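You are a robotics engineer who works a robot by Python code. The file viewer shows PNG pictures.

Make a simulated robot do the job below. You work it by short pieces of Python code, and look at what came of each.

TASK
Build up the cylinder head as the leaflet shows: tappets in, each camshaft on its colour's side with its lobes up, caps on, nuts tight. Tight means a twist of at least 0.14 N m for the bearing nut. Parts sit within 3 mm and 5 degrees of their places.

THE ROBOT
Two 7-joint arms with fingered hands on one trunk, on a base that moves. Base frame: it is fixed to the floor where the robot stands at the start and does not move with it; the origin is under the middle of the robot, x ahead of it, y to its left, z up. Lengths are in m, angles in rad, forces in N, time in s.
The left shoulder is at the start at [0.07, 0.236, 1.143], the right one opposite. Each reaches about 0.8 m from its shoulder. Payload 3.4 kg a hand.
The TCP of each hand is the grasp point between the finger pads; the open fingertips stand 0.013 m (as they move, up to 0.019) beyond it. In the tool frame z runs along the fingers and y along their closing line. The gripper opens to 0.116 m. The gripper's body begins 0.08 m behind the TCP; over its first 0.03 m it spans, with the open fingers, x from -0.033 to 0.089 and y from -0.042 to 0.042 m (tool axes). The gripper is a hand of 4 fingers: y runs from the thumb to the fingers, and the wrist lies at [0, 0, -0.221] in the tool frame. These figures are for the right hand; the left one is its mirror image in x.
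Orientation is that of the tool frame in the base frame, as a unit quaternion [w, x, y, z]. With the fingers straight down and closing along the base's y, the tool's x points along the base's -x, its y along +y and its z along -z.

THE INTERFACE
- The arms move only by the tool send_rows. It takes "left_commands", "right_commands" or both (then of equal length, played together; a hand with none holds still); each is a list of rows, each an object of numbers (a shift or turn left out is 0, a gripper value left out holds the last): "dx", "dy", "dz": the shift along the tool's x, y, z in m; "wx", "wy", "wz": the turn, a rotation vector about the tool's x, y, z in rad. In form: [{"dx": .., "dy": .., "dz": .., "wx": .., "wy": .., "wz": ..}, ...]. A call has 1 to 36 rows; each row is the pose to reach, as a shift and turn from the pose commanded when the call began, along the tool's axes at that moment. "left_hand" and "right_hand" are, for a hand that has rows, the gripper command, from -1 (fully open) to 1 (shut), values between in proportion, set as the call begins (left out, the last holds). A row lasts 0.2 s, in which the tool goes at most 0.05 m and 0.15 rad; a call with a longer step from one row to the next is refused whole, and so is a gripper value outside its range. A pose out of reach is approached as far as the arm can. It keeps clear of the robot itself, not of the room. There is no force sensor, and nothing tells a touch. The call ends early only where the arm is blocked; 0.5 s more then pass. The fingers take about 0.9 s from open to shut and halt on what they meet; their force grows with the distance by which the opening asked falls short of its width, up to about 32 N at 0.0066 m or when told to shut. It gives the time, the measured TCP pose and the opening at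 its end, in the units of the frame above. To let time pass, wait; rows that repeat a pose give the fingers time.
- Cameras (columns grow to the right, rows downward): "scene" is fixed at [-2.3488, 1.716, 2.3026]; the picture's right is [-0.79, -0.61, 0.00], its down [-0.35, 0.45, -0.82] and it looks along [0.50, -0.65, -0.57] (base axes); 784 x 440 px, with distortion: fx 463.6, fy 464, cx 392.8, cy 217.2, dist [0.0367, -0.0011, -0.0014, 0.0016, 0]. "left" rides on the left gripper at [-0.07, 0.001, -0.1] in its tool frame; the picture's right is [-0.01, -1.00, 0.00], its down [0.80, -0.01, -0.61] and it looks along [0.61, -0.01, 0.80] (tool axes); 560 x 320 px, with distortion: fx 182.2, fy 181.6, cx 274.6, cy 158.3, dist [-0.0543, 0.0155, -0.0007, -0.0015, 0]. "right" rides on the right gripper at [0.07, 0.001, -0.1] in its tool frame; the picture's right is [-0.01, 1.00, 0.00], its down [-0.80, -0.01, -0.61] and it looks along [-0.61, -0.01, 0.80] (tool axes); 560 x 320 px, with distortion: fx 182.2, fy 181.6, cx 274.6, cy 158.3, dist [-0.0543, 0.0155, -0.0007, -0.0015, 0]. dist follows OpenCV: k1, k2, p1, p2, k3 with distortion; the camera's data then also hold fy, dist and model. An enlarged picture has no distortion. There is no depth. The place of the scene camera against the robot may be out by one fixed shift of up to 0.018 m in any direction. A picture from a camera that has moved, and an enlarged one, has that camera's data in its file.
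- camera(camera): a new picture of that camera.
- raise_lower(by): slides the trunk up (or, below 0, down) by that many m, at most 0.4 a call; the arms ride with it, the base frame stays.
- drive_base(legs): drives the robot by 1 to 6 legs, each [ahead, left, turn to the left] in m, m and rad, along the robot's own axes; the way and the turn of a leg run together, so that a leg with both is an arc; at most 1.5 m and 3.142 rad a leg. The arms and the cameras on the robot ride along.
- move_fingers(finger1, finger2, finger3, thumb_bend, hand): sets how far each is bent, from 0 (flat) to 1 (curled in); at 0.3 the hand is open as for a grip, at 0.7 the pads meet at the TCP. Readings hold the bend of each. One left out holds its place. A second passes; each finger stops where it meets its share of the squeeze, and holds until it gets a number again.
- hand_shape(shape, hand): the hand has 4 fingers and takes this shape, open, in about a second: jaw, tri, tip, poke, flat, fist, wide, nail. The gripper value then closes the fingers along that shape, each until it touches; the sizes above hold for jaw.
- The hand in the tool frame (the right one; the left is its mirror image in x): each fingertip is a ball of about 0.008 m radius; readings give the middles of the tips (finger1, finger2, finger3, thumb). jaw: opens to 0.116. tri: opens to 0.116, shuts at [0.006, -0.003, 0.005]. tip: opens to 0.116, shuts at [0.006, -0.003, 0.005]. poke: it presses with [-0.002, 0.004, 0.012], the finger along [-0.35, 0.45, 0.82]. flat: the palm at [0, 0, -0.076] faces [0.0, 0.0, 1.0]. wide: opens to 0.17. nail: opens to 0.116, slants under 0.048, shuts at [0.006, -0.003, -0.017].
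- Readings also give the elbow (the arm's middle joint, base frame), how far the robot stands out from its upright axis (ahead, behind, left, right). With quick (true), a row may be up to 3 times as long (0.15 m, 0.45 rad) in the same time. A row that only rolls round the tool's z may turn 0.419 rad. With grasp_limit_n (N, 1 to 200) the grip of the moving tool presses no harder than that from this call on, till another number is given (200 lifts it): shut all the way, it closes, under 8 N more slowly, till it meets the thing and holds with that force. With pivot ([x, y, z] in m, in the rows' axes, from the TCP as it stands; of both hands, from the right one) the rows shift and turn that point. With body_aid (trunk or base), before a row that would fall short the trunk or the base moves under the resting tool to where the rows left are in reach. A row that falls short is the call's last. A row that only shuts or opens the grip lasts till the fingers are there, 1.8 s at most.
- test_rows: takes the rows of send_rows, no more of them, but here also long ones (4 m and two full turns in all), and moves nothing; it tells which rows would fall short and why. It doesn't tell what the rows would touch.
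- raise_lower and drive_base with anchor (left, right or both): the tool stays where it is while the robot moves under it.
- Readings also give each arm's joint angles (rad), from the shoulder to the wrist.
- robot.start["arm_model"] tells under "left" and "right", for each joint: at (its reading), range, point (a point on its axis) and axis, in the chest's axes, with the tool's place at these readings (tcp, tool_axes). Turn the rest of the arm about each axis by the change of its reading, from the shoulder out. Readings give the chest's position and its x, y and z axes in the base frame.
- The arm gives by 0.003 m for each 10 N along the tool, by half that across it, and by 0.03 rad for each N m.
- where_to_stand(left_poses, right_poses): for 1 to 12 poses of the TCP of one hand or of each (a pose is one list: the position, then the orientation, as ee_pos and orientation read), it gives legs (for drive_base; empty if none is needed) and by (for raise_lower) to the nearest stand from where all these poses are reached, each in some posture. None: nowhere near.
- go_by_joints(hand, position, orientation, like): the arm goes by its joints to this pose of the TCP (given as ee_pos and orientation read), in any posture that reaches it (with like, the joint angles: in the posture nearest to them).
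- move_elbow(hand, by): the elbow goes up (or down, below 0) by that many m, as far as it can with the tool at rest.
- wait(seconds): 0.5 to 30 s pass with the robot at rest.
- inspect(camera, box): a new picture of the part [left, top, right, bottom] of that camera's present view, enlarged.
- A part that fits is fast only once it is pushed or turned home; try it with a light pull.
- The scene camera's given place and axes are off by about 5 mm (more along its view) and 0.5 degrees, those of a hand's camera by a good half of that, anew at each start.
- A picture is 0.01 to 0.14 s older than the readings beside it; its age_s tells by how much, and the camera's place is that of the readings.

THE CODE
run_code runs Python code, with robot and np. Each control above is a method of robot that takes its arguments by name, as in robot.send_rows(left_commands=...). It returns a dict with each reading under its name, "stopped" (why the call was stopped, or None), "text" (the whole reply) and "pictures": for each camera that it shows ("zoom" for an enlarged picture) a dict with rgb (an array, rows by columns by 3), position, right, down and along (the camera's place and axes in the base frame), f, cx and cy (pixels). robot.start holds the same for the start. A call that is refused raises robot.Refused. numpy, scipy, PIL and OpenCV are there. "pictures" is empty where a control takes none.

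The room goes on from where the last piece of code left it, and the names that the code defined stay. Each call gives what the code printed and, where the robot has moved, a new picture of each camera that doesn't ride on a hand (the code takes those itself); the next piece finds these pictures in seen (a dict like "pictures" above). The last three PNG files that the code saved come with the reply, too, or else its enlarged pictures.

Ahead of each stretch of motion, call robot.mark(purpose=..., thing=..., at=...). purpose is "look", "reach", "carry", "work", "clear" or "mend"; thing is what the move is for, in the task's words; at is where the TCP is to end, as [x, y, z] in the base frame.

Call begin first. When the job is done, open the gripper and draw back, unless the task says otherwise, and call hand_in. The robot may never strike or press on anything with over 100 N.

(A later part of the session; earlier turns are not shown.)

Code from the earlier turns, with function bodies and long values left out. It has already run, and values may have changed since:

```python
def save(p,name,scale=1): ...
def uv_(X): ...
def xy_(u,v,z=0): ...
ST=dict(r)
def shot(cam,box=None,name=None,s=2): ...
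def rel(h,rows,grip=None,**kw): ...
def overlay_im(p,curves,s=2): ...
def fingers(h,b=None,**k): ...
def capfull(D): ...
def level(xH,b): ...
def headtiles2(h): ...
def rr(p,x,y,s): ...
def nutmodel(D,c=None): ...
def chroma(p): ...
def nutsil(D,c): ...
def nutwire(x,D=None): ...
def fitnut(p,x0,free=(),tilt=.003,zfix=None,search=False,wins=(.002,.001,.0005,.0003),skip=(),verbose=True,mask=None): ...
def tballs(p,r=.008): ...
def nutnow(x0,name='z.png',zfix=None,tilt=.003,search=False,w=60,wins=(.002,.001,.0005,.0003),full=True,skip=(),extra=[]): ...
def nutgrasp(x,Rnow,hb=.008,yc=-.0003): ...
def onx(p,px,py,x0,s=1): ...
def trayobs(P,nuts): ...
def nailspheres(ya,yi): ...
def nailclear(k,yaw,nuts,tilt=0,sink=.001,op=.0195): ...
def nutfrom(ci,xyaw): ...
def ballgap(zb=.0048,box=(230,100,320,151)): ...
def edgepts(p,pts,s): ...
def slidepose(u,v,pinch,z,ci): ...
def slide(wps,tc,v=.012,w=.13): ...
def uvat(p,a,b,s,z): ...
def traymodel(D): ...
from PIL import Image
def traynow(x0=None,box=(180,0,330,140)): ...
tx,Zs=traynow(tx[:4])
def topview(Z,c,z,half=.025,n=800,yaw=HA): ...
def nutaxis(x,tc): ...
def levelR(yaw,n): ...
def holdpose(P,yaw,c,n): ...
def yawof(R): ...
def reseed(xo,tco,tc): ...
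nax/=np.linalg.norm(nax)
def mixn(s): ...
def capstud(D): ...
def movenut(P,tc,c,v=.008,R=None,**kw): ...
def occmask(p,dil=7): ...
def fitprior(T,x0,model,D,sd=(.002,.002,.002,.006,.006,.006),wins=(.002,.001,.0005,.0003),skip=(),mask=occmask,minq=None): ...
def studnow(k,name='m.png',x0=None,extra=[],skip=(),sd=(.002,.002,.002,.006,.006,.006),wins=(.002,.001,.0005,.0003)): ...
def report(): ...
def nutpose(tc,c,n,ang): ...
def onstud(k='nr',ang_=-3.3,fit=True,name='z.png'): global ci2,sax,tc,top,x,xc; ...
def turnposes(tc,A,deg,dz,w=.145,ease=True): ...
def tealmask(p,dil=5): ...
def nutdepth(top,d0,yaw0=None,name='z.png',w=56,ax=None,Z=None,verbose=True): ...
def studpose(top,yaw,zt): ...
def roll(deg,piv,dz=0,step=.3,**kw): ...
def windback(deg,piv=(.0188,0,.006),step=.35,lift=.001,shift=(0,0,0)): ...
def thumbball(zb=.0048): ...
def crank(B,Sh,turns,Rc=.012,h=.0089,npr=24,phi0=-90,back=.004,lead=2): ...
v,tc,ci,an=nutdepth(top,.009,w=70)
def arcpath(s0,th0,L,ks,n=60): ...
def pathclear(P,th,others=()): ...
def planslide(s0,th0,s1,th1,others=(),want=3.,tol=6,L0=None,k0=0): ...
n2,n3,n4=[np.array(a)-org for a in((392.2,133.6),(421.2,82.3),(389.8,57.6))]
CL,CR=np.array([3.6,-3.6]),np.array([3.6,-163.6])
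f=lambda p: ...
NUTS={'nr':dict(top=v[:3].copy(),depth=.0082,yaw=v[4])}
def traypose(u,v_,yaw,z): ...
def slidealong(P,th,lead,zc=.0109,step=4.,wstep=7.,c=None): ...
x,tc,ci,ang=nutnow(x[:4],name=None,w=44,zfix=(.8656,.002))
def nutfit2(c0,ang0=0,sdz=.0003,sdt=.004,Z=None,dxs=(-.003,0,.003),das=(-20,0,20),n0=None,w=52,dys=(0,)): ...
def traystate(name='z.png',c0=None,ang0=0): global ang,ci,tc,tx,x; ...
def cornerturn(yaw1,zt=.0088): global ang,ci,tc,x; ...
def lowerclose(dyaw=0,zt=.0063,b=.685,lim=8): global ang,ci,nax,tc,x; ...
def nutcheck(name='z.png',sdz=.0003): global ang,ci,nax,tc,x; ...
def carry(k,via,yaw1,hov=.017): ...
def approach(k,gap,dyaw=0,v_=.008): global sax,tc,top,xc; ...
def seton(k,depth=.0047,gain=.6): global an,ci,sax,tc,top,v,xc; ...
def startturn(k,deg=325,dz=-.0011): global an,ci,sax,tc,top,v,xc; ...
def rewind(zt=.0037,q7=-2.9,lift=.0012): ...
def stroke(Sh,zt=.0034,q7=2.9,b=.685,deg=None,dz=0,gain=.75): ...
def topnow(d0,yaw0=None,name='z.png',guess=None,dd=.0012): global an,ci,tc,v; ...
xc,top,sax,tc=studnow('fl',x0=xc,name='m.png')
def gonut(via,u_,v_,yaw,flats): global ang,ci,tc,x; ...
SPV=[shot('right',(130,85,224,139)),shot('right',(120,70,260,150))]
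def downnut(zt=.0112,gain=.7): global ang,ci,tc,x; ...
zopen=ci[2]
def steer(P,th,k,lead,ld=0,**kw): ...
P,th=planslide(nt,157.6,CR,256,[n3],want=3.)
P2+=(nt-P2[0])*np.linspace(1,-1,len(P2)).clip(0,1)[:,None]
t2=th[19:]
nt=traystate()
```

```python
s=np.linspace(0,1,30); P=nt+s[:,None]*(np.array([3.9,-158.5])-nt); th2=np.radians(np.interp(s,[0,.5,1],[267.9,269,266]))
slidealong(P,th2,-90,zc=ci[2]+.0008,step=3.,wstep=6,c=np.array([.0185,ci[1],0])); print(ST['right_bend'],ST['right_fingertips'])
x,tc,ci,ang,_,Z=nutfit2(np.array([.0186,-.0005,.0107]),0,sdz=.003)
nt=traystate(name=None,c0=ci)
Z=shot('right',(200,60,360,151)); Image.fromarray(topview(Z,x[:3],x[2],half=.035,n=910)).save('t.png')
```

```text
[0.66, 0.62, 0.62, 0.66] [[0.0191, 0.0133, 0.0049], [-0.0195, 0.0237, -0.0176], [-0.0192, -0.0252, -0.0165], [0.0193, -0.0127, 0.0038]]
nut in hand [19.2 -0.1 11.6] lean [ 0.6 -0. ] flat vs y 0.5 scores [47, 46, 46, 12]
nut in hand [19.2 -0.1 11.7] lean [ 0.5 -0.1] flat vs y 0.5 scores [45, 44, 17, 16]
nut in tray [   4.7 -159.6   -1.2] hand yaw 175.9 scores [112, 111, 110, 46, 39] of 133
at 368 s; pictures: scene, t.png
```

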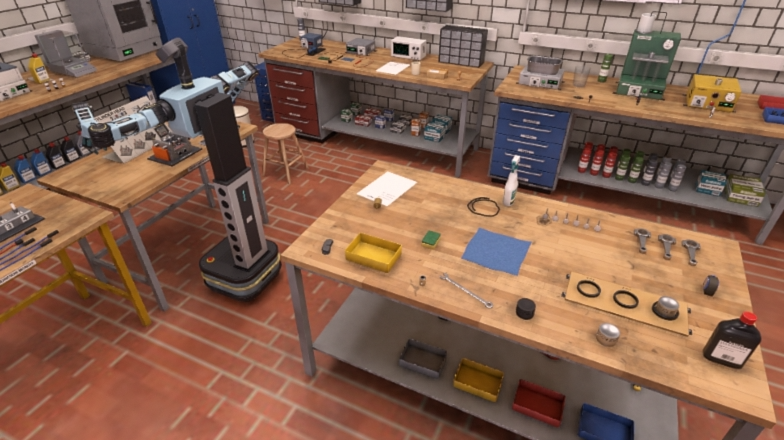

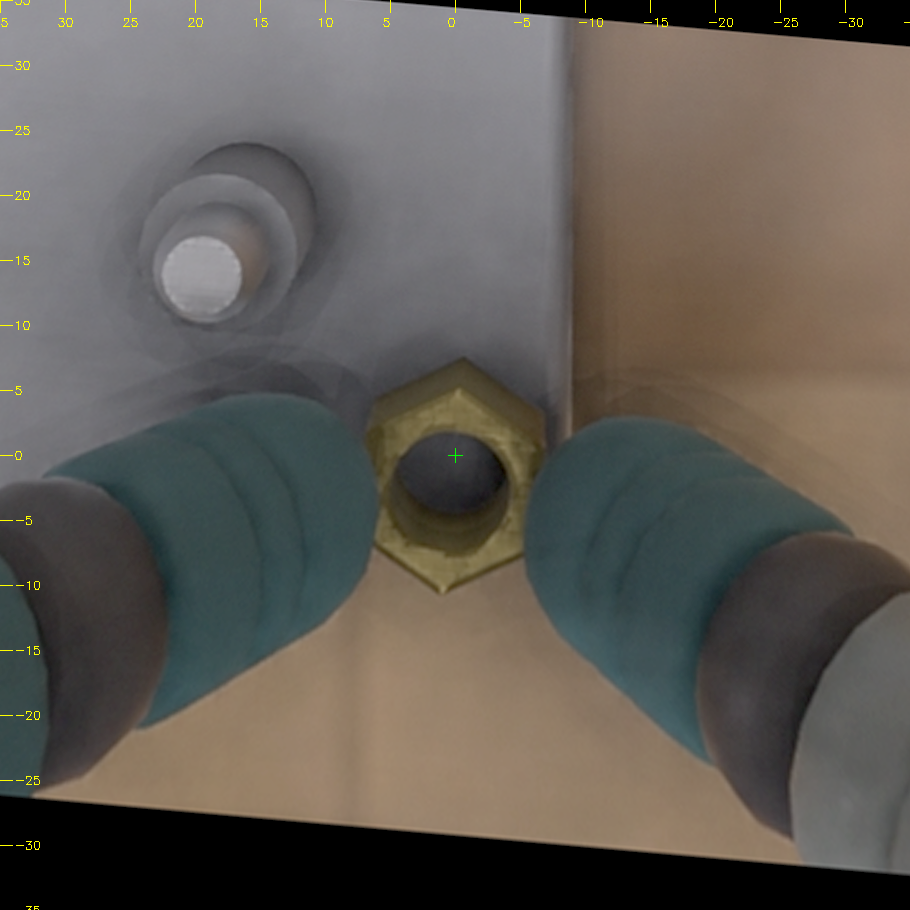

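```python
s=np.linspace(0,1,30); P=nt+np.c_[-2.5*s**1.3,-4.9*s]; th2=np.radians(np.interp(s,[0,.45,1],[265.9,247,247]))
slidealong(P,th2,-90,zc=ci[2]-.0003,step=2.,wstep=6,c=np.array([.019,ci[1],0])); print(ST['right_bend'])
nt=traystate(name=None,c0=np.array([.019,0,.0113]))
Z=shot('right',(200,60,360,151)); Image.fromarray(topview(Z,x[:3],x[2],half=.035,n=910)).save('t.png')
```

```text
[0.68, 0.62, 0.62, 0.66]
nut in hand [19.  -0.4 11.2] lean [ 0.3 -0.2] flat vs y -3.4 scores [38, 37, 11, 11]
nut in tray [   3.  -163.2   -1.7] hand yaw 156.9 scores [96, 96, 71, 46, 42] of 117
at 370 s; pictures: scene, t.png
```

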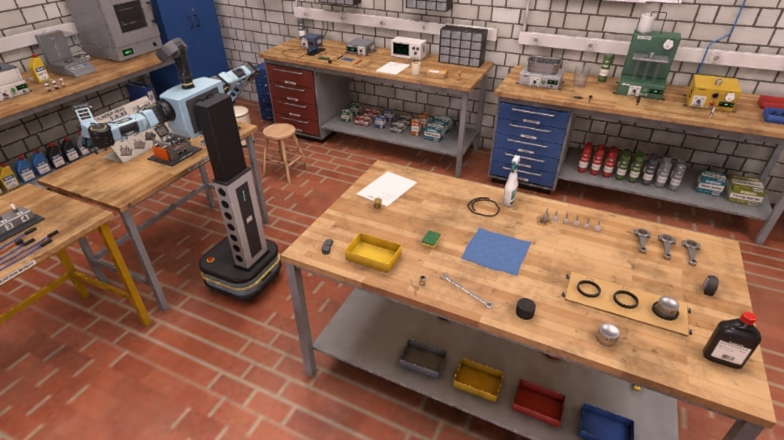

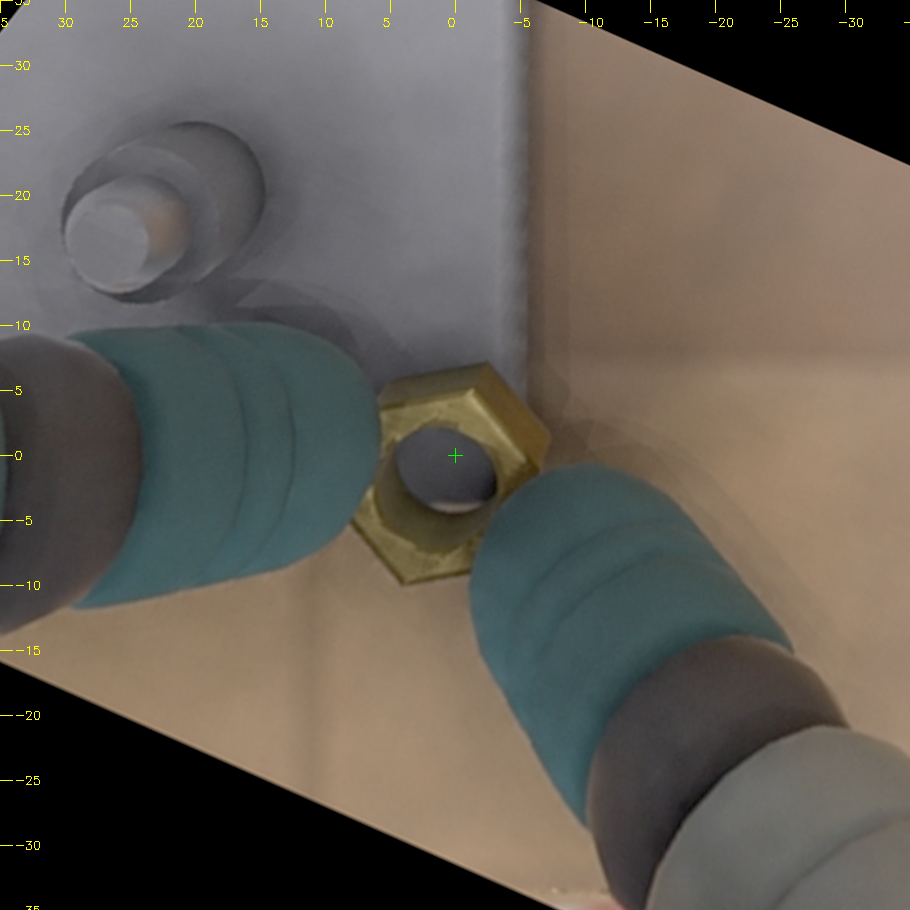

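```python
d=tc[1].T@xy_(-.0009,-.0015,0)
robot.mark(purpose='carry',thing='bearing nut',at=[float(a) for a in tc[0]+tc[1]@d])
rel('right',[(d[0],d[1],0,0,0,0)])
nt=traystate(name=None,c0=np.array([.019,0,.0112]))
if nt[0]+(167.2+nt[1])<6.2: cornerturn(224)
```

```text
nut in hand [19.2  0.2 11.5] lean [ 0.4 -0.2] flat vs y -3.8 scores [38, 37, 10, 8]
nut in tray [   2.2 -164.7   -1. ] hand yaw 157.0 scores [102, 78, 42, 40, 36] of 119
right [0.63, 0.62, 0.62, 0.63] [[0.0185, 0.018, 0.0055], [-0.0195, 0.0237, -0.0176], [-0.0192, -0.0252, -0.0165], [0.0182, -0.0193, 0.0053]] 0.0216 371.9
nut in hand [19.8 -0.6  8.3] lean [ 0.3 -0.1] flat vs y 3.7 scores [58, 58, 58, 58]
pads: thumb edge [ 18.1 -10.4] finger edge [18.7 10.6] gap 21.0 mid y 0.1
at 374 s; pictures: scene, z.png
```

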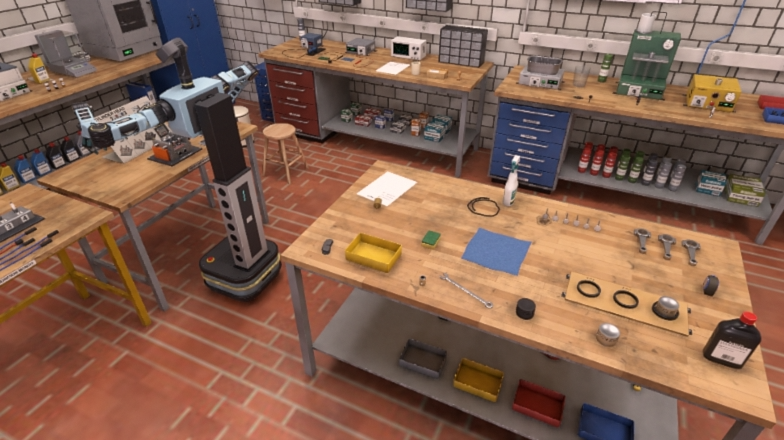

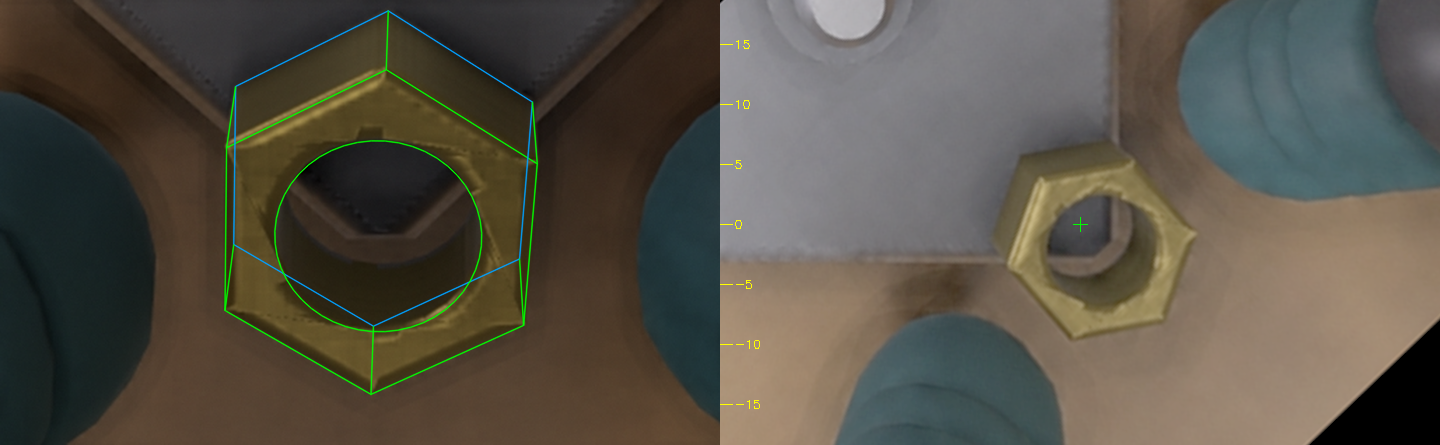

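```python
ci=ci-np.array([.0003,-.0002,0])
print(lowerclose(-2))
```

```text
nut in hand [19.   0.   6.2] lean [ 0.3 -0.3] flat vs y 1.5 scores [59]
right [0.64, 0.62, 0.62, 0.68] [[0.0193, 0.0154, 0.0063], [-0.0195, 0.0237, -0.0176], [-0.0192, -0.0252, -0.0165], [0.019, -0.0101, 0.0053]] 0.0112 376.5
pads: thumb edge [18.5 -2.7] finger edge [18.1  8.3] gap 11.0 mid y 2.8
nut in hand [19.5  2.7  6.8] lean [-2.4  4. ] flat vs y 3.7 scores [46, 46, 46]
True
at 377 s; pictures: scene, z.png
```

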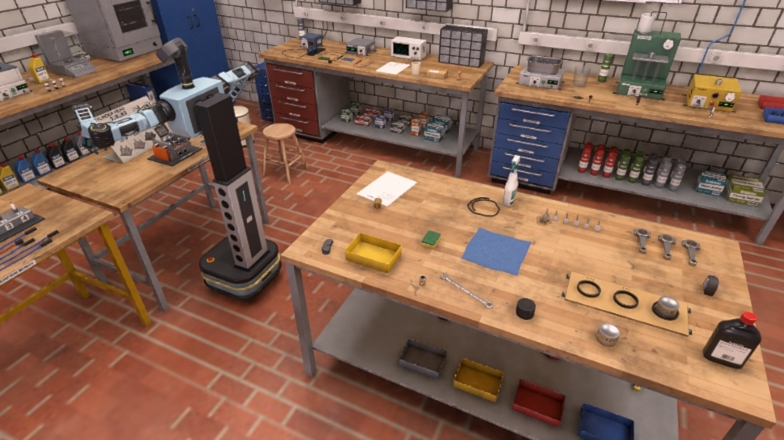

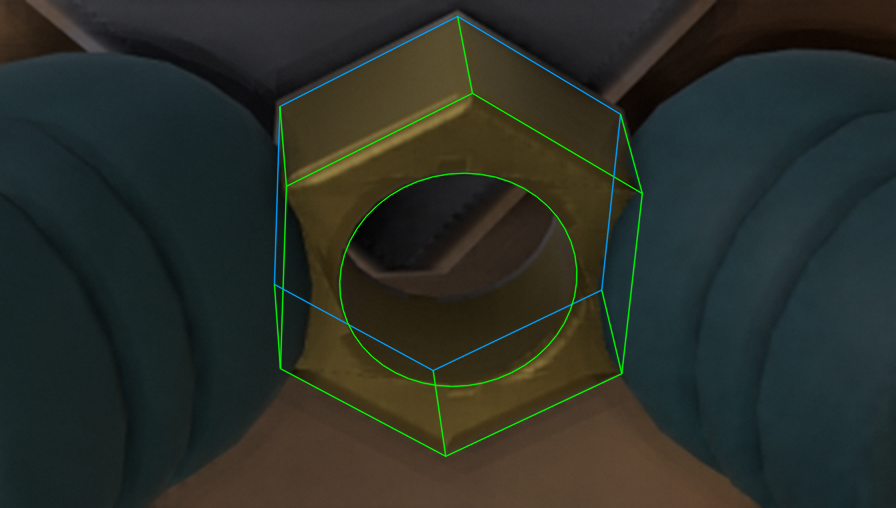

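```python
robot.mark(purpose='carry',thing='bearing nut',at=[float(a) for a in tc[0]+[0,0,.02]])
rel('right',[(0,0,-.0015,0,0,0),(0,0,-.004,0,0,0)]); print(ST['right_bend']); ballgap()
c_=ci.copy(); nutcheck('a.png',sdz=.001)
```

```text
[0.65, 0.62, 0.62, 0.68]
pads: thumb edge [18.1 -4.4] finger edge [18.2  7. ] gap 11.4 mid y 1.3
nut in hand [19.2  1.4  6.9] lean [-0.3  3. ] flat vs y 2.5 scores [49, 49, 48]
at 378 s; pictures: scene, a.png
```

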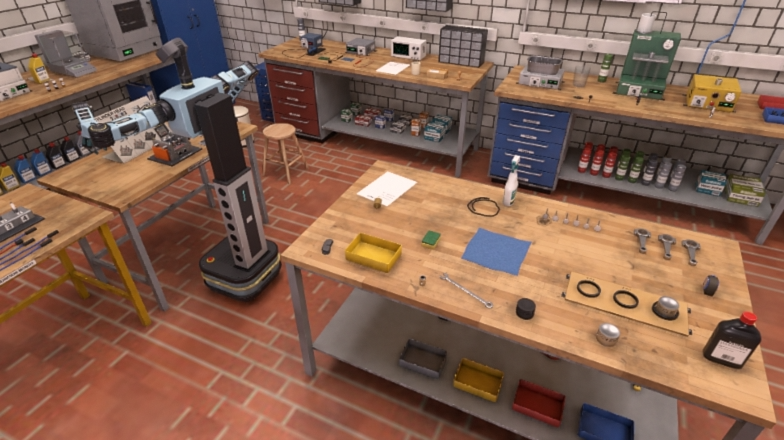

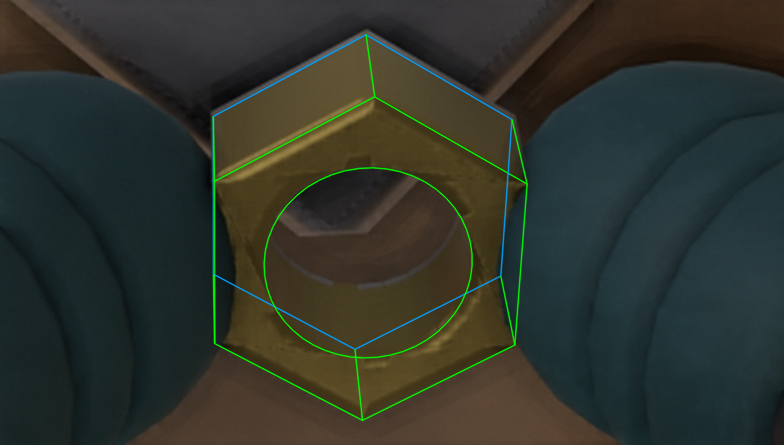

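```python
fingers('right',finger1=.68,thumb_bend=.68); g=ballgap(); ci[1]=g[:,1].mean()/1000; nutcheck('a.png',sdz=.001)
```

```text
right [0.65, 0.62, 0.62, 0.7] [[0.0194, 0.0149, 0.0059], [-0.0195, 0.0237, -0.0176], [-0.0192, -0.0252, -0.0165], [0.0205, -0.0115, 0.0056]] 0.0108 378.5
pads: thumb edge [19.5 -3.2] finger edge [18.4  6.7] gap 9.9 mid y 1.7
nut in hand [19.5  1.9  7.7] lean [-1.  -0.6] flat vs y 4.6 scores [48, 48, 48]
at 379 s; pictures: scene, a.png
```

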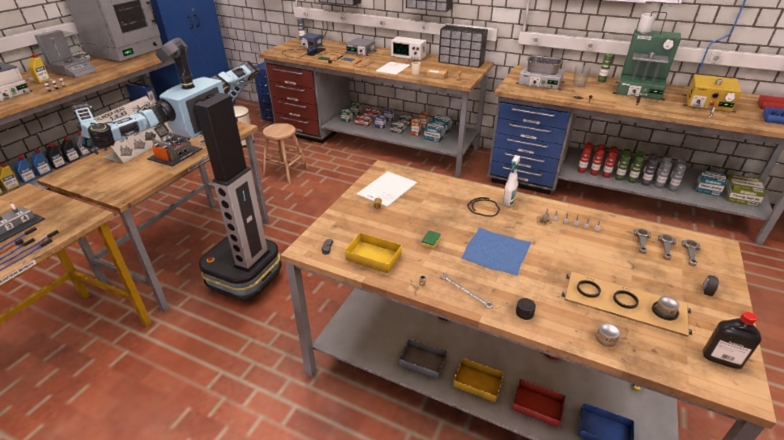

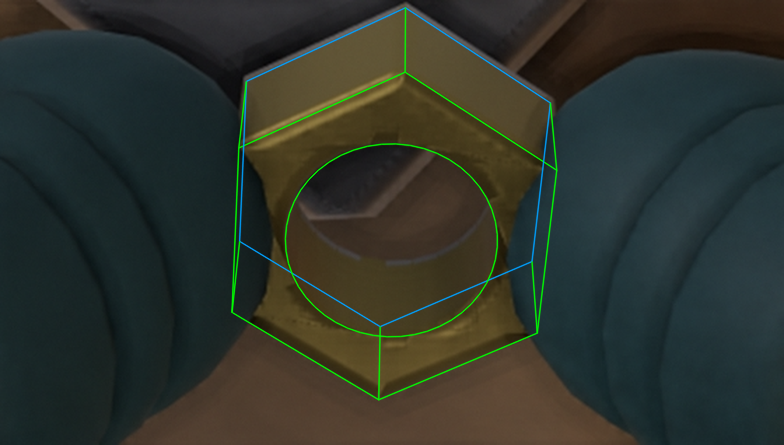

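```python
N=uv_(tc[0]+tc[1]@ci)
if carry('fr',[(N[0]+.002,N[1]+.003,N[2]+.025),(.39,.09,.96),(.47,.19,1.022),(.555,.28,1.028)],298):
    nutcheck(); xc,top,sax,tc=studnow('fr',wins=(.003,.002,.001,.0005,.0003)); report()
```

```text
16 every row is in reach
right fingertips at the last pose, as now bent (base frame): [[0.508, 0.438, 1.011], [0.539, 0.416, 1.034], [0.503, 0.383, 1.035], [0.487, 0.422, 1.011]]
None [1.086, 0.625, -1.161, 1.522, -1.981, 1.669, -2.829] [0.65, 0.62, 0.62, 0.7]
nut in hand [19.7  1.9  7.7] lean [-1.1 -2.9] flat vs y 4.0 scores [41, 41, 41]
cap [0.5179 0.3053 0.9553] [13.06 -0.54 -0.45] scores [111, 110, 110, 110, 110, 110, 110] of 139 stud top [0.5816 0.3054 0.9878] in hand [20.7  1.5 28.7]
nut - stud top (u,v,z) mm [ 0.83 -0.17 21.05] nut axis [-2.11 -1.1 ] stud axis [-0.45  0.54]
at 383 s; pictures: scene, z.png, m.png
```

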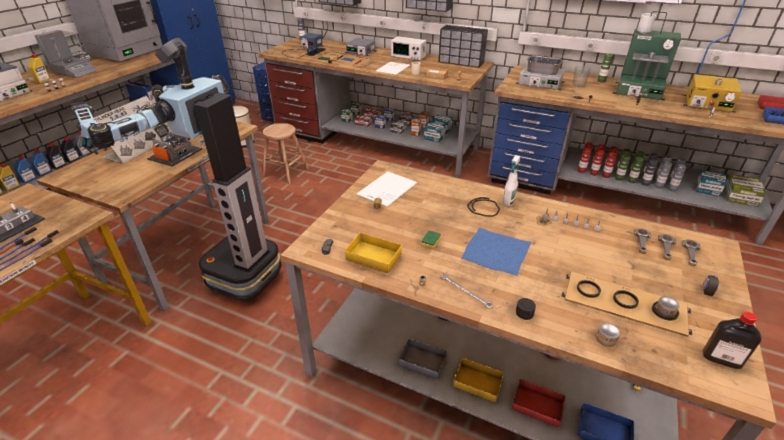

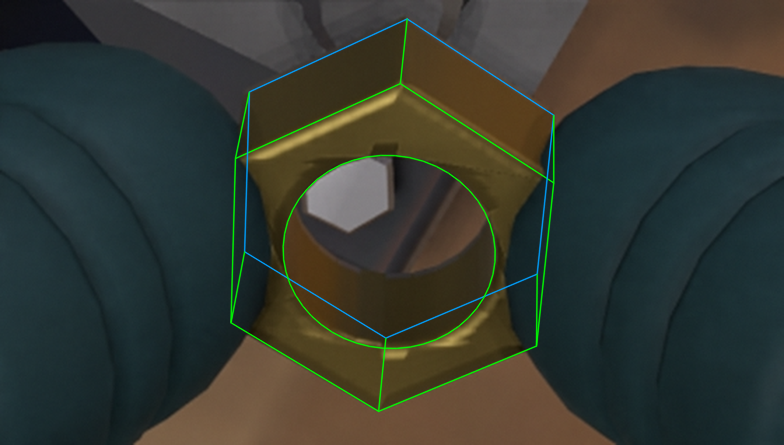

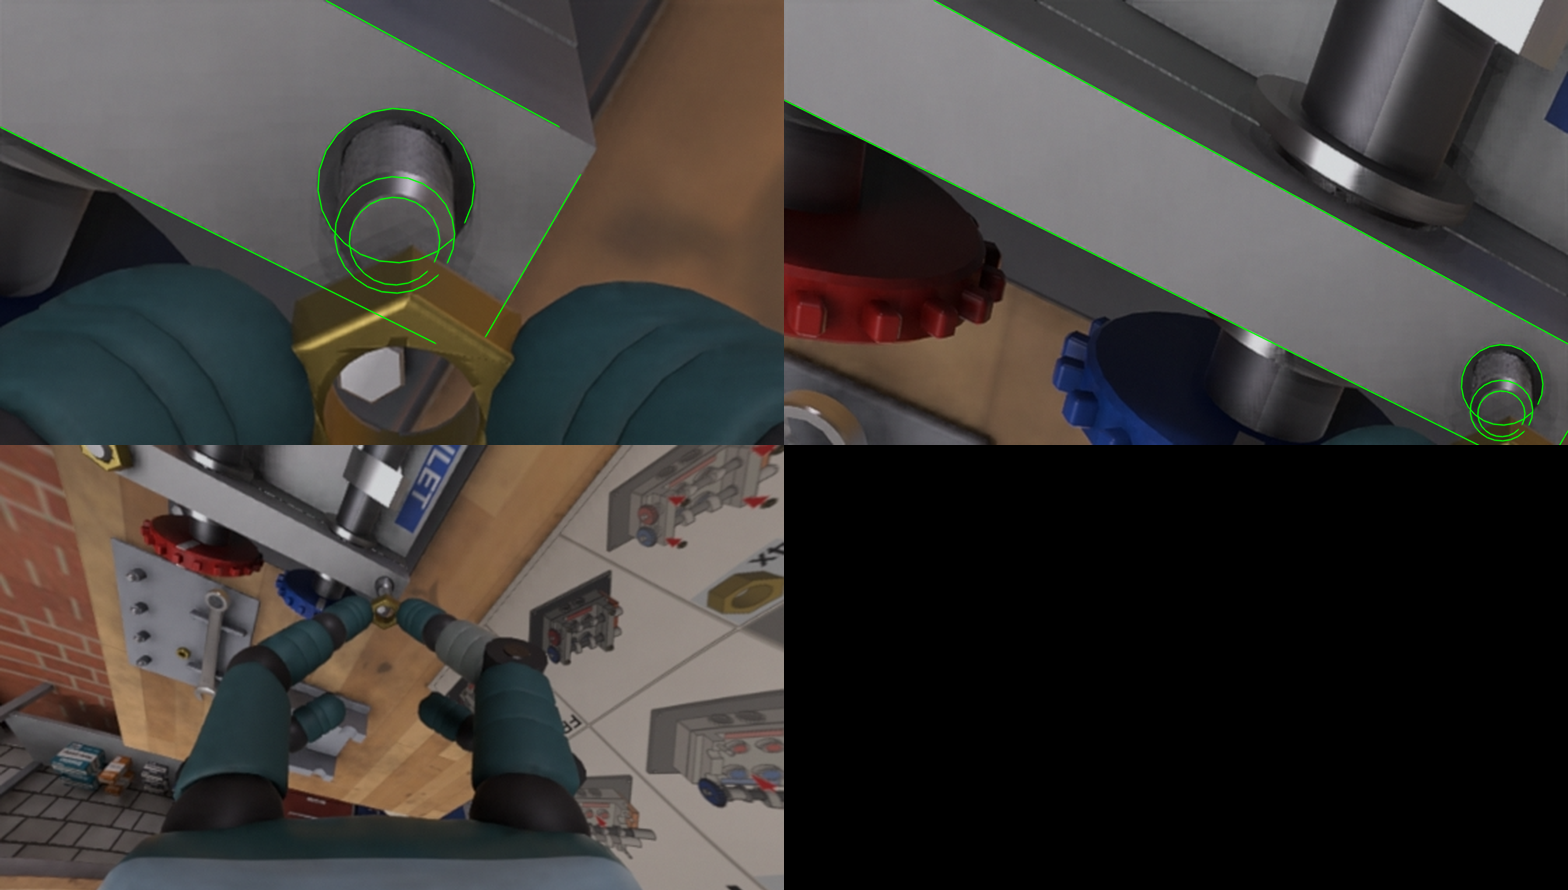

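```python
def approach(k,gap,dyaw=0,v_=.008,gain=.6):
    global xc,top,sax,tc
    R=levelR(yawof(tc[1])+np.radians(dyaw),nax); N=tc[0]+tc[1]@ci; P=top+[0,0,.00325+gap]; P[:2]=N[:2]+(P[:2]-N[:2])*gain
    robot.mark(purpose='carry',thing='bearing nut',at=[float(a) for a in P-R@ci])
    movenut(P,tc,ci,v=v_,R=R); xc,top,sax,tc=studnow(k,x0=xc); report()
approach('fr',.002)
N=tc[0]+tc[1]@ci
if np.linalg.norm((N-top)[:2])<.0016 and .0035<(N-top)[2]<.008: seton('fr',depth=.0066)
```

```text
cap [0.5172 0.3034 0.9537] [13.11 -1.15 -0.28] scores [64, 63, 63, 63, 62, 54, 8] of 78 stud top [0.5811 0.3039 0.986 ] in hand [19.6  1.  13.8]
nut - stud top (u,v,z) mm [1.   0.78 6.09] nut axis [-0.11 -0.27] stud axis [-0.28  1.15]
None [0.66, 0.62, 0.62, 0.7] [0.0192, 0.0141, 0.0048] [0.0205, -0.0115, 0.0056]
cap [0.5179 0.303  0.955 ] [13.08 -1.53 -0.33] scores [58, 58, 58, 58, 58, 49, 5] of 63 stud top [0.5817 0.3037 0.9874] in hand [19.5  1.1  4.9]
nut - stud top (u,v,z) mm [ 0.52  0.47 -2.85] nut axis [-0.04 -0.17] stud axis [-0.33  1.53]
depth mm 4.97 flat yaw 23.0 flat vs y 5.0 score 70 [np.float64(4.97), np.float64(4.97), np.float64(4.97), np.float64(4.97)] nut in hand [19.3  1.2  7.2] top [0.5818 0.3035 0.9868]
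at 385 s; pictures: scene, m.png, z.png
```

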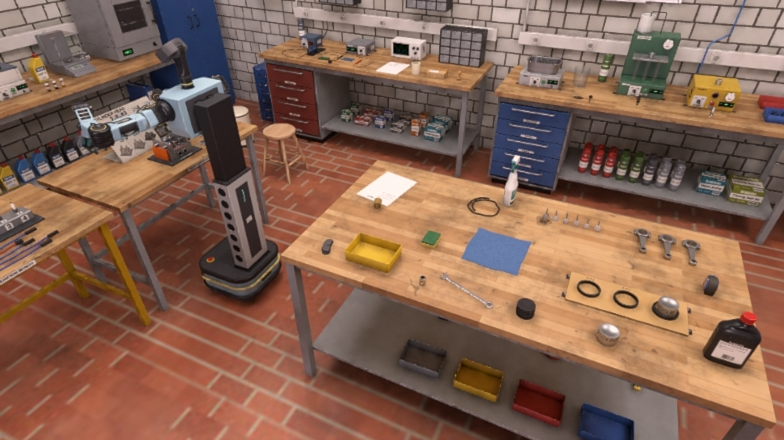

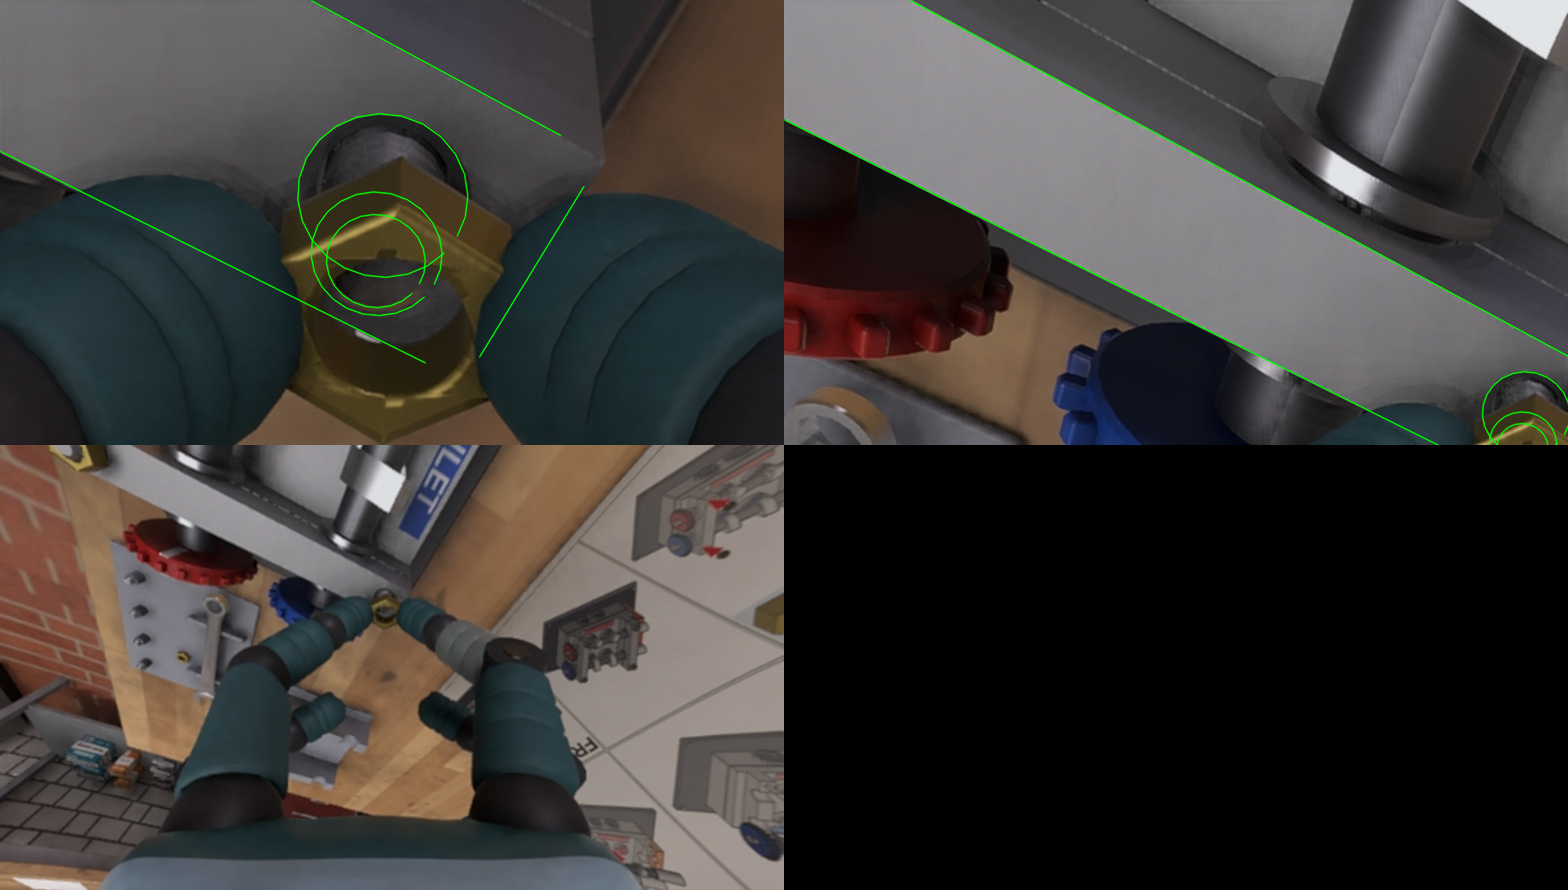

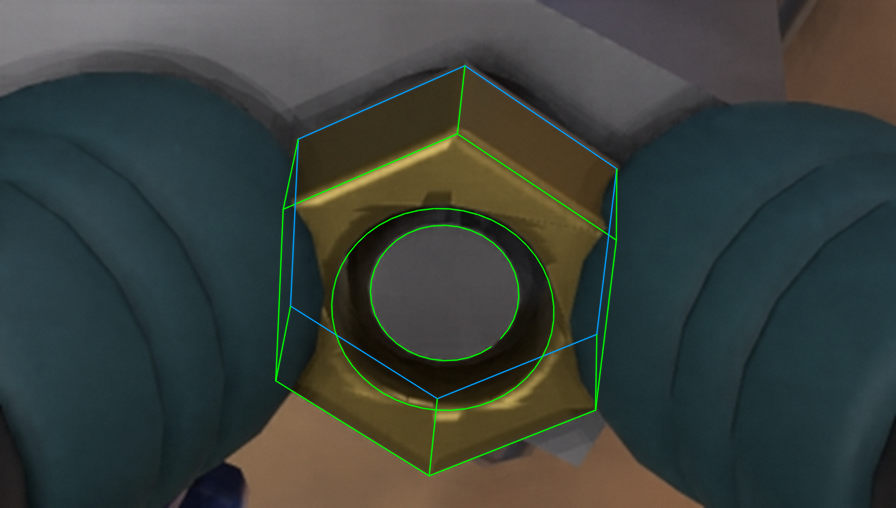

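```python
ci=np.array([.0194,.0012,.0072])
if startturn('fr',deg=322,dz=-.0004):
    robot.mark(purpose='clear',thing='bearing nut',at=[float(a) for a in tc[0]])
    Sh=tc[1].T@(v[:3]-tc[0]); fingers('right',finger1=.625,thumb_bend=.625); Sh=topnow(.0058,v[4],guess=Sh,name='a.png')
```

```text
None [0.846, 0.419, -0.831, 1.412, -2.332, 1.817, 2.646] [0.65, 0.62, 0.62, 0.69] [0.0192, 0.0141, 0.0048] [0.0205, -0.0115, 0.0056]
cap [0.5178 0.305  0.9546] [12.46 -1.29 -0.42] scores [29, 29, 29, 28, 6, 5, 2] of 42 stud top [0.5816 0.3048 0.987 ] in hand [20.2  1.6  2.8]
nut - stud top (u,v,z) mm [ 0.5  -0.89 -4.35] nut axis [0.17 0.  ] stud axis [-0.4   1.29]
depth mm 6.05 flat yaw 8.3 flat vs y -2.2 score 68 [np.float64(6.05), np.float64(6.05), np.float64(6.05), np.float64(6.05)] nut in hand [19.6  1.7  6.8] top [0.5821 0.3045 0.9858]
right [0.62, 0.62, 0.62, 0.63] [[0.0197, 0.0191, 0.0043], [-0.0195, 0.0237, -0.0176], [-0.0192, -0.0252, -0.0165], [0.019, -0.0188, 0.0048]] 0.0235 393.3
depth mm 6.03 flat yaw 9.0 flat vs y -2.9 score 90 [np.float64(6.03), np.float64(6.03), np.float64(6.03)] nut in hand [19.1  1.6  6.5] top [0.582  0.304  0.9862]
stud top in hand [19.1  1.4  3.7]
at 393 s; pictures: scene, z.png, a.png
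```

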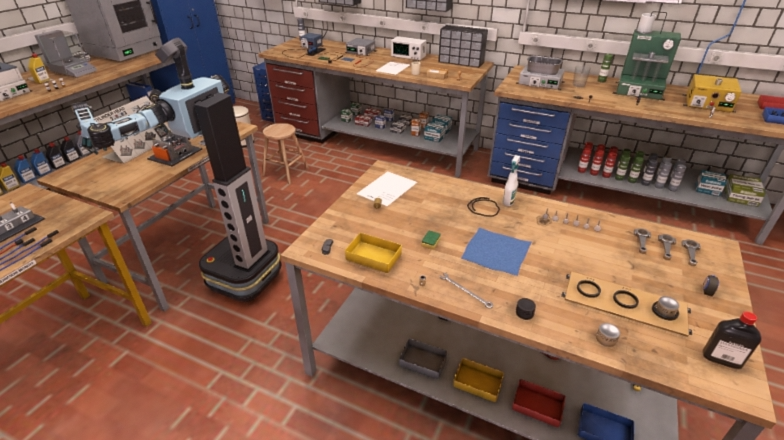

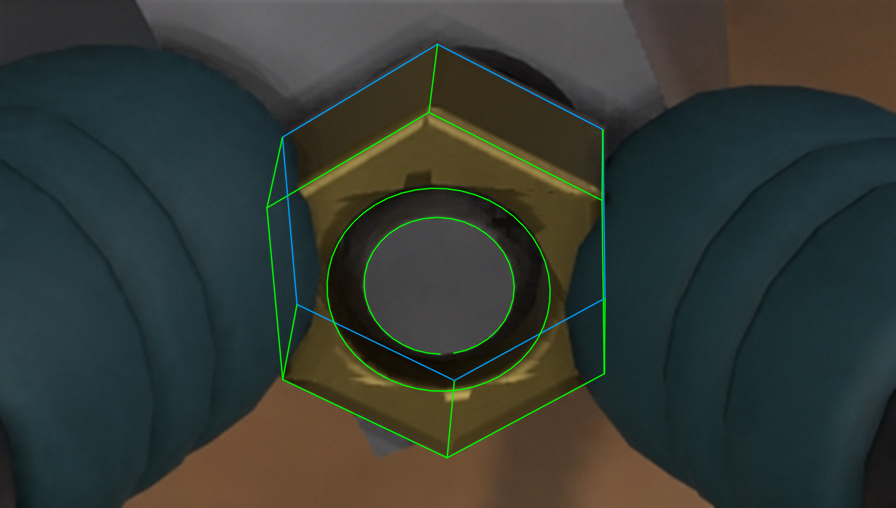

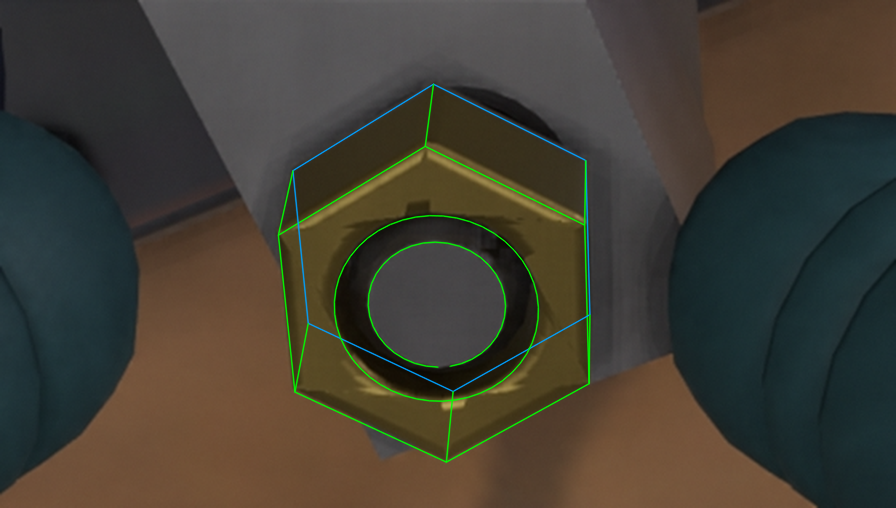

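```python
NUTS['fr']=dict(top=v[:3].copy(),depth=.00603,yaw=v[4])
P,th=planslide(n3,236.5,CR+[-.8,-.8],250,want=2.8,L0=100); print(np.round(np.c_[P,np.degrees(th)][::5],1))
gonut([(.54,.24,1.03),(.46,.14,.975)],.4212,.0823,146.5,56.5)
SPV.append(shot('right',(130,40,330,154))); SPV.append(shot('right',(0,40,280,200))); save(shot('right'),'r0.png',2)
```

```text
L 95 end [   2.7 -164.5] 240 min R 6 clear 0.6 0.6 edge 4.5 heading range [168. 245.]
[[  67.7 -108.9  236.5]
 [  63.6 -115.6  240.4]
 [  59.9 -122.6  243.6]
 [  56.5 -129.7  245. ]
 [  53.1 -136.8  243.4]
 [  49.3 -143.7  238.7]
 [  44.8 -150.2  230.8]
 [  39.3 -155.8  219.6]
 [  32.6 -160.1  205.5]
 [  25.1 -162.4  188.9]
 [  17.3 -162.4  170.5]
 [   9.5 -161.2  180.1]
 [   2.7 -164.5  240.4]]
23 -24 every row is in reach
right fingertips at the last pose, as now bent (base frame): [[0.384, 0.159, 0.894], [0.347, 0.167, 0.916], [0.364, 0.213, 0.916], [0.397, 0.194, 0.894]]
None [0.428, 1.45, -1.061, 2.004, -1.974, 1.061, -0.354]
nut in hand [18.7  0.4 31.4] lean [-0.  -0.4] flat vs y -0.6 scores [64, 30, 16, 15]
pads: thumb edge [ 18.3 -12.1] finger edge [18.4 11.7] gap 23.8 mid y -0.2
at 399 s; pictures: scene, z.png, r0.png
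```

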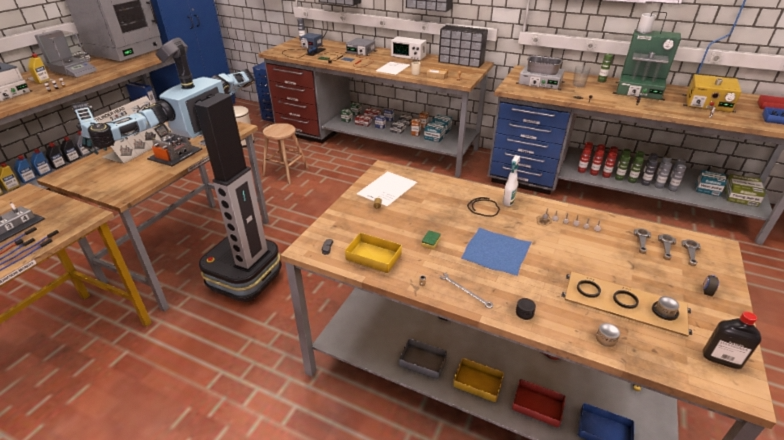

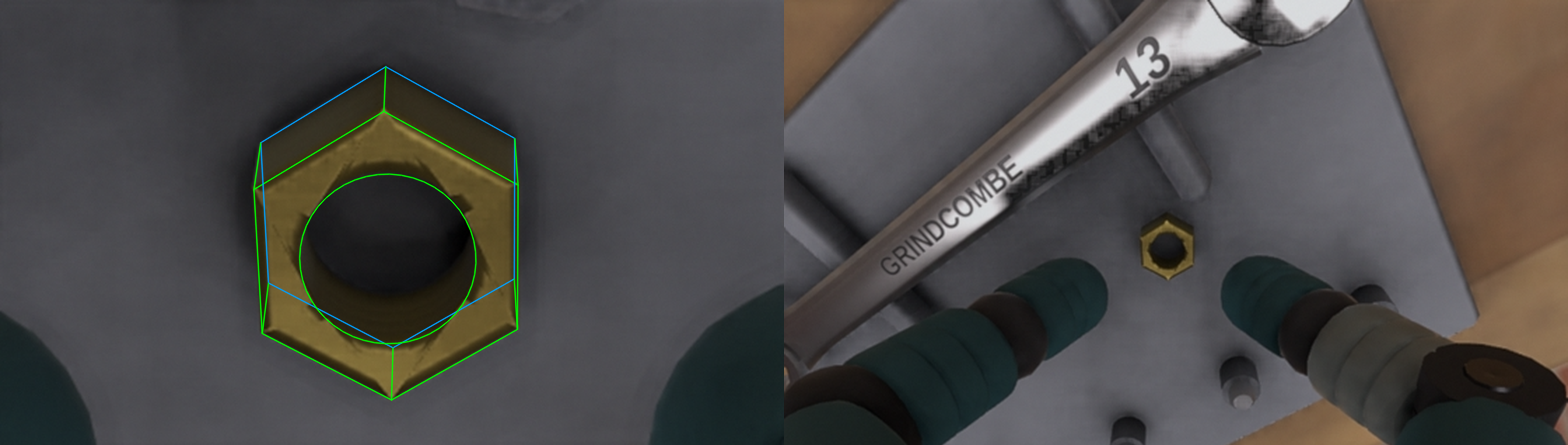

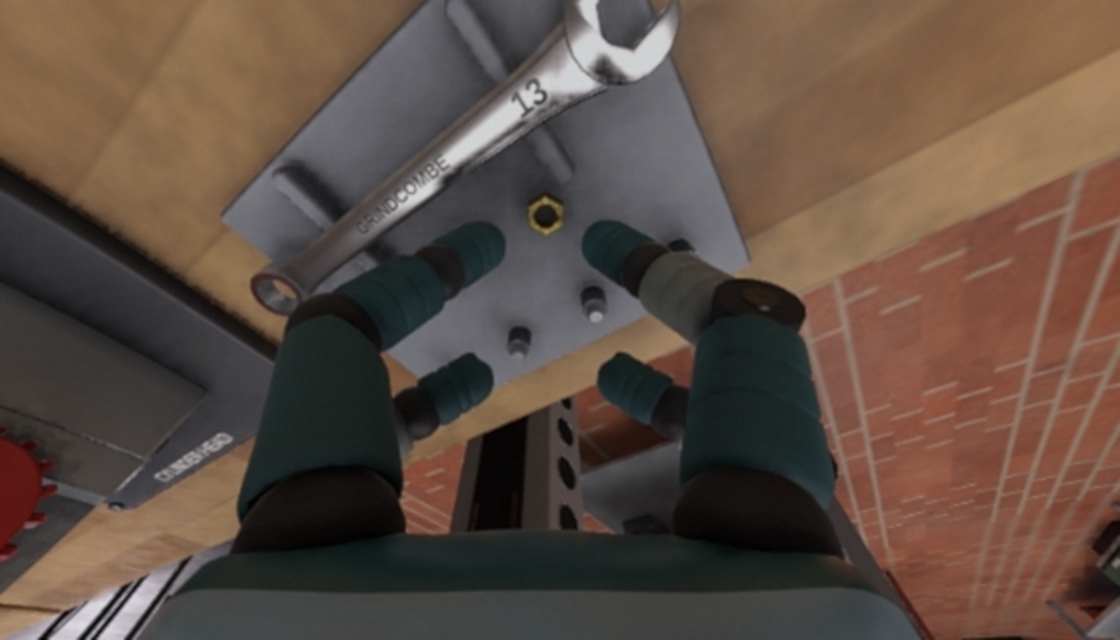

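```python
SPV+=[shot('right',b) for b in((255,0,355,57),(200,20,310,83),(150,70,260,133),(105,110,205,167))]
downnut()
if abs(ci[0]-.0186)<.0013 and .0103<ci[2]<.0122 and abs(ci[1])<.002:
    zopen=ci[2]; SPV+=[shot('right',b) for b in((200,0,320,68),(110,50,230,118),(70,110,190,178))]
    fingers('right',finger1=.673,thumb_bend=.673); ballgap()
    nt=traystate(name=None,c0=np.array([ci[0],0,zopen]))
    G=np.array([22.5,-127.2])
    Pa,ta=planslide(nt,236.5,G,180,want=2.8); print(np.round(np.c_[Pa,np.degrees(ta)][::6],1))
    steer(Pa,ta,38,-90,ld=-4,zc=ci[2]-(zopen-.0111)); nt=traystate(c0=np.array([.0186,0,.0111]))
```

```text
nut in hand [18.5  0.7 11.1] lean [ 0.1 -0.4] flat vs y -0.4 scores [48, 48, 48, 48]
right [0.66, 0.62, 0.62, 0.66] [[0.0189, 0.0137, 0.0047], [-0.0195, 0.0237, -0.0176], [-0.0192, -0.0252, -0.0165], [0.0191, -0.0122, 0.0041]] 0.0113 401.0
pads: thumb edge [18.3 -4.9] finger edge [18.7  5.9] gap 10.8 mid y 0.5
nut in hand [18.6  0.6 11.1] lean [ 0.1 -0.4] flat vs y -0.1 scores [43, 18, 18, 12]
nut in tray [  66.9 -108.2   -1.7] hand yaw 146.4 scores [69, 68, 68, 51, 43] of 77
L 51 end [  22.5 -127.2] 181 min R 32 clear 2.7 2.7 edge 27.6 heading range [181. 236.]
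[[  66.9 -108.2  236.5]
 [  63.9 -112.3  231.5]
 [  60.6 -116.1  224.7]
 [  56.7 -119.4  216.7]
 [  52.4 -122.2  207.9]
 [  47.7 -124.2  198.8]
 [  42.8 -125.5  191. ]
 [  37.8 -126.2  185.9]
 [  32.7 -126.6  184. ]
 [  27.6 -127.   183.7]
 [  22.5 -127.2  180.8]]
aim [  42.  -125.6] 190 [0.66, 0.62, 0.62, 0.67] None
nut in hand [18.7  1.3 10.9] lean [ 0.1 -0.6] flat vs y -5.4 scores [19, 19, 10, 7]
nut in tray [  41.5 -125.2   -1.1] hand yaw 96.2 scores [99, 98, 96, 58, 51] of 122
at 404 s; pictures: scene, z.png
```

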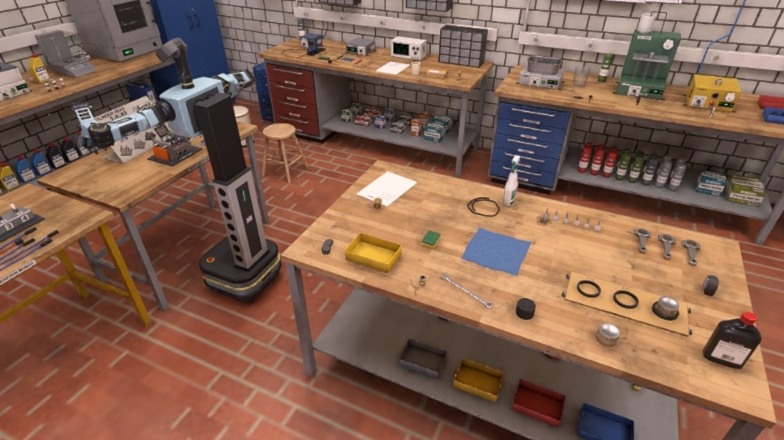

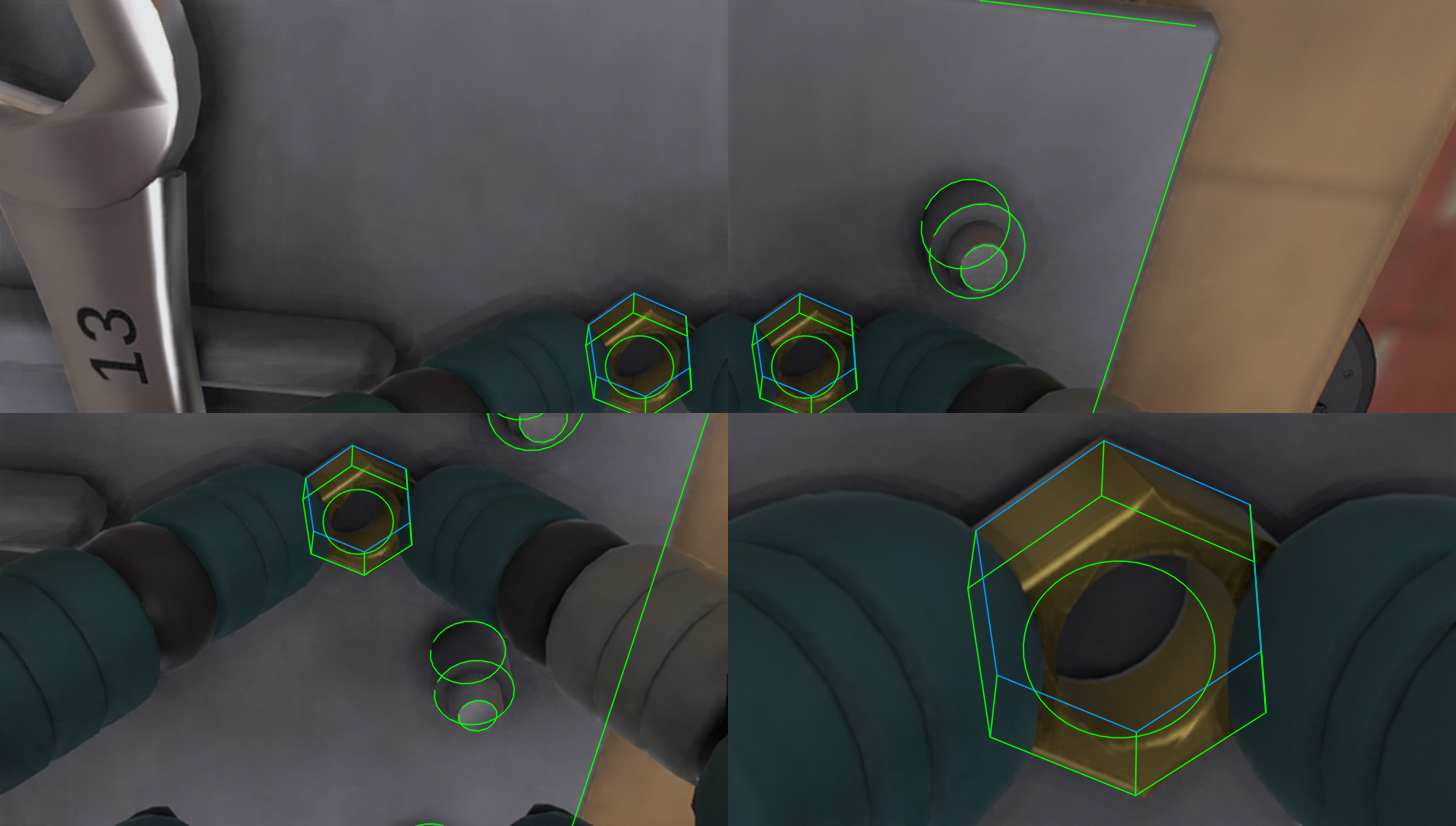

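```python
robot.mark(purpose='mend',thing='bearing nut',at=[float(a) for a in tc[0]])
fingers('right',finger1=.648,thumb_bend=.648); ballgap()
x,tc,ci,ang,_,Z=nutfit2(np.array([.0186,0,.011]),-5,sdz=.003,dys=(-.002,0,.002),dxs=(0,)); Image.fromarray(overlay_im(Z,nutwire(x),1.4)).save('z.png')
```

```text
right [0.64, 0.62, 0.62, 0.64] [[0.0185, 0.0165, 0.0053], [-0.0195, 0.0237, -0.0176], [-0.0192, -0.0252, -0.0165], [0.0188, -0.0164, 0.0041]] 0.018 405.0
pads: thumb edge [19.  -8.7] finger edge [18.5  8.9] gap 17.6 mid y 0.1
nut in hand [19.6 -0.  10. ] lean [ 0.3 -0.6] flat vs y 1.7 scores [55, 55, 54, 54]
at 405 s; pictures: scene, z.png
```

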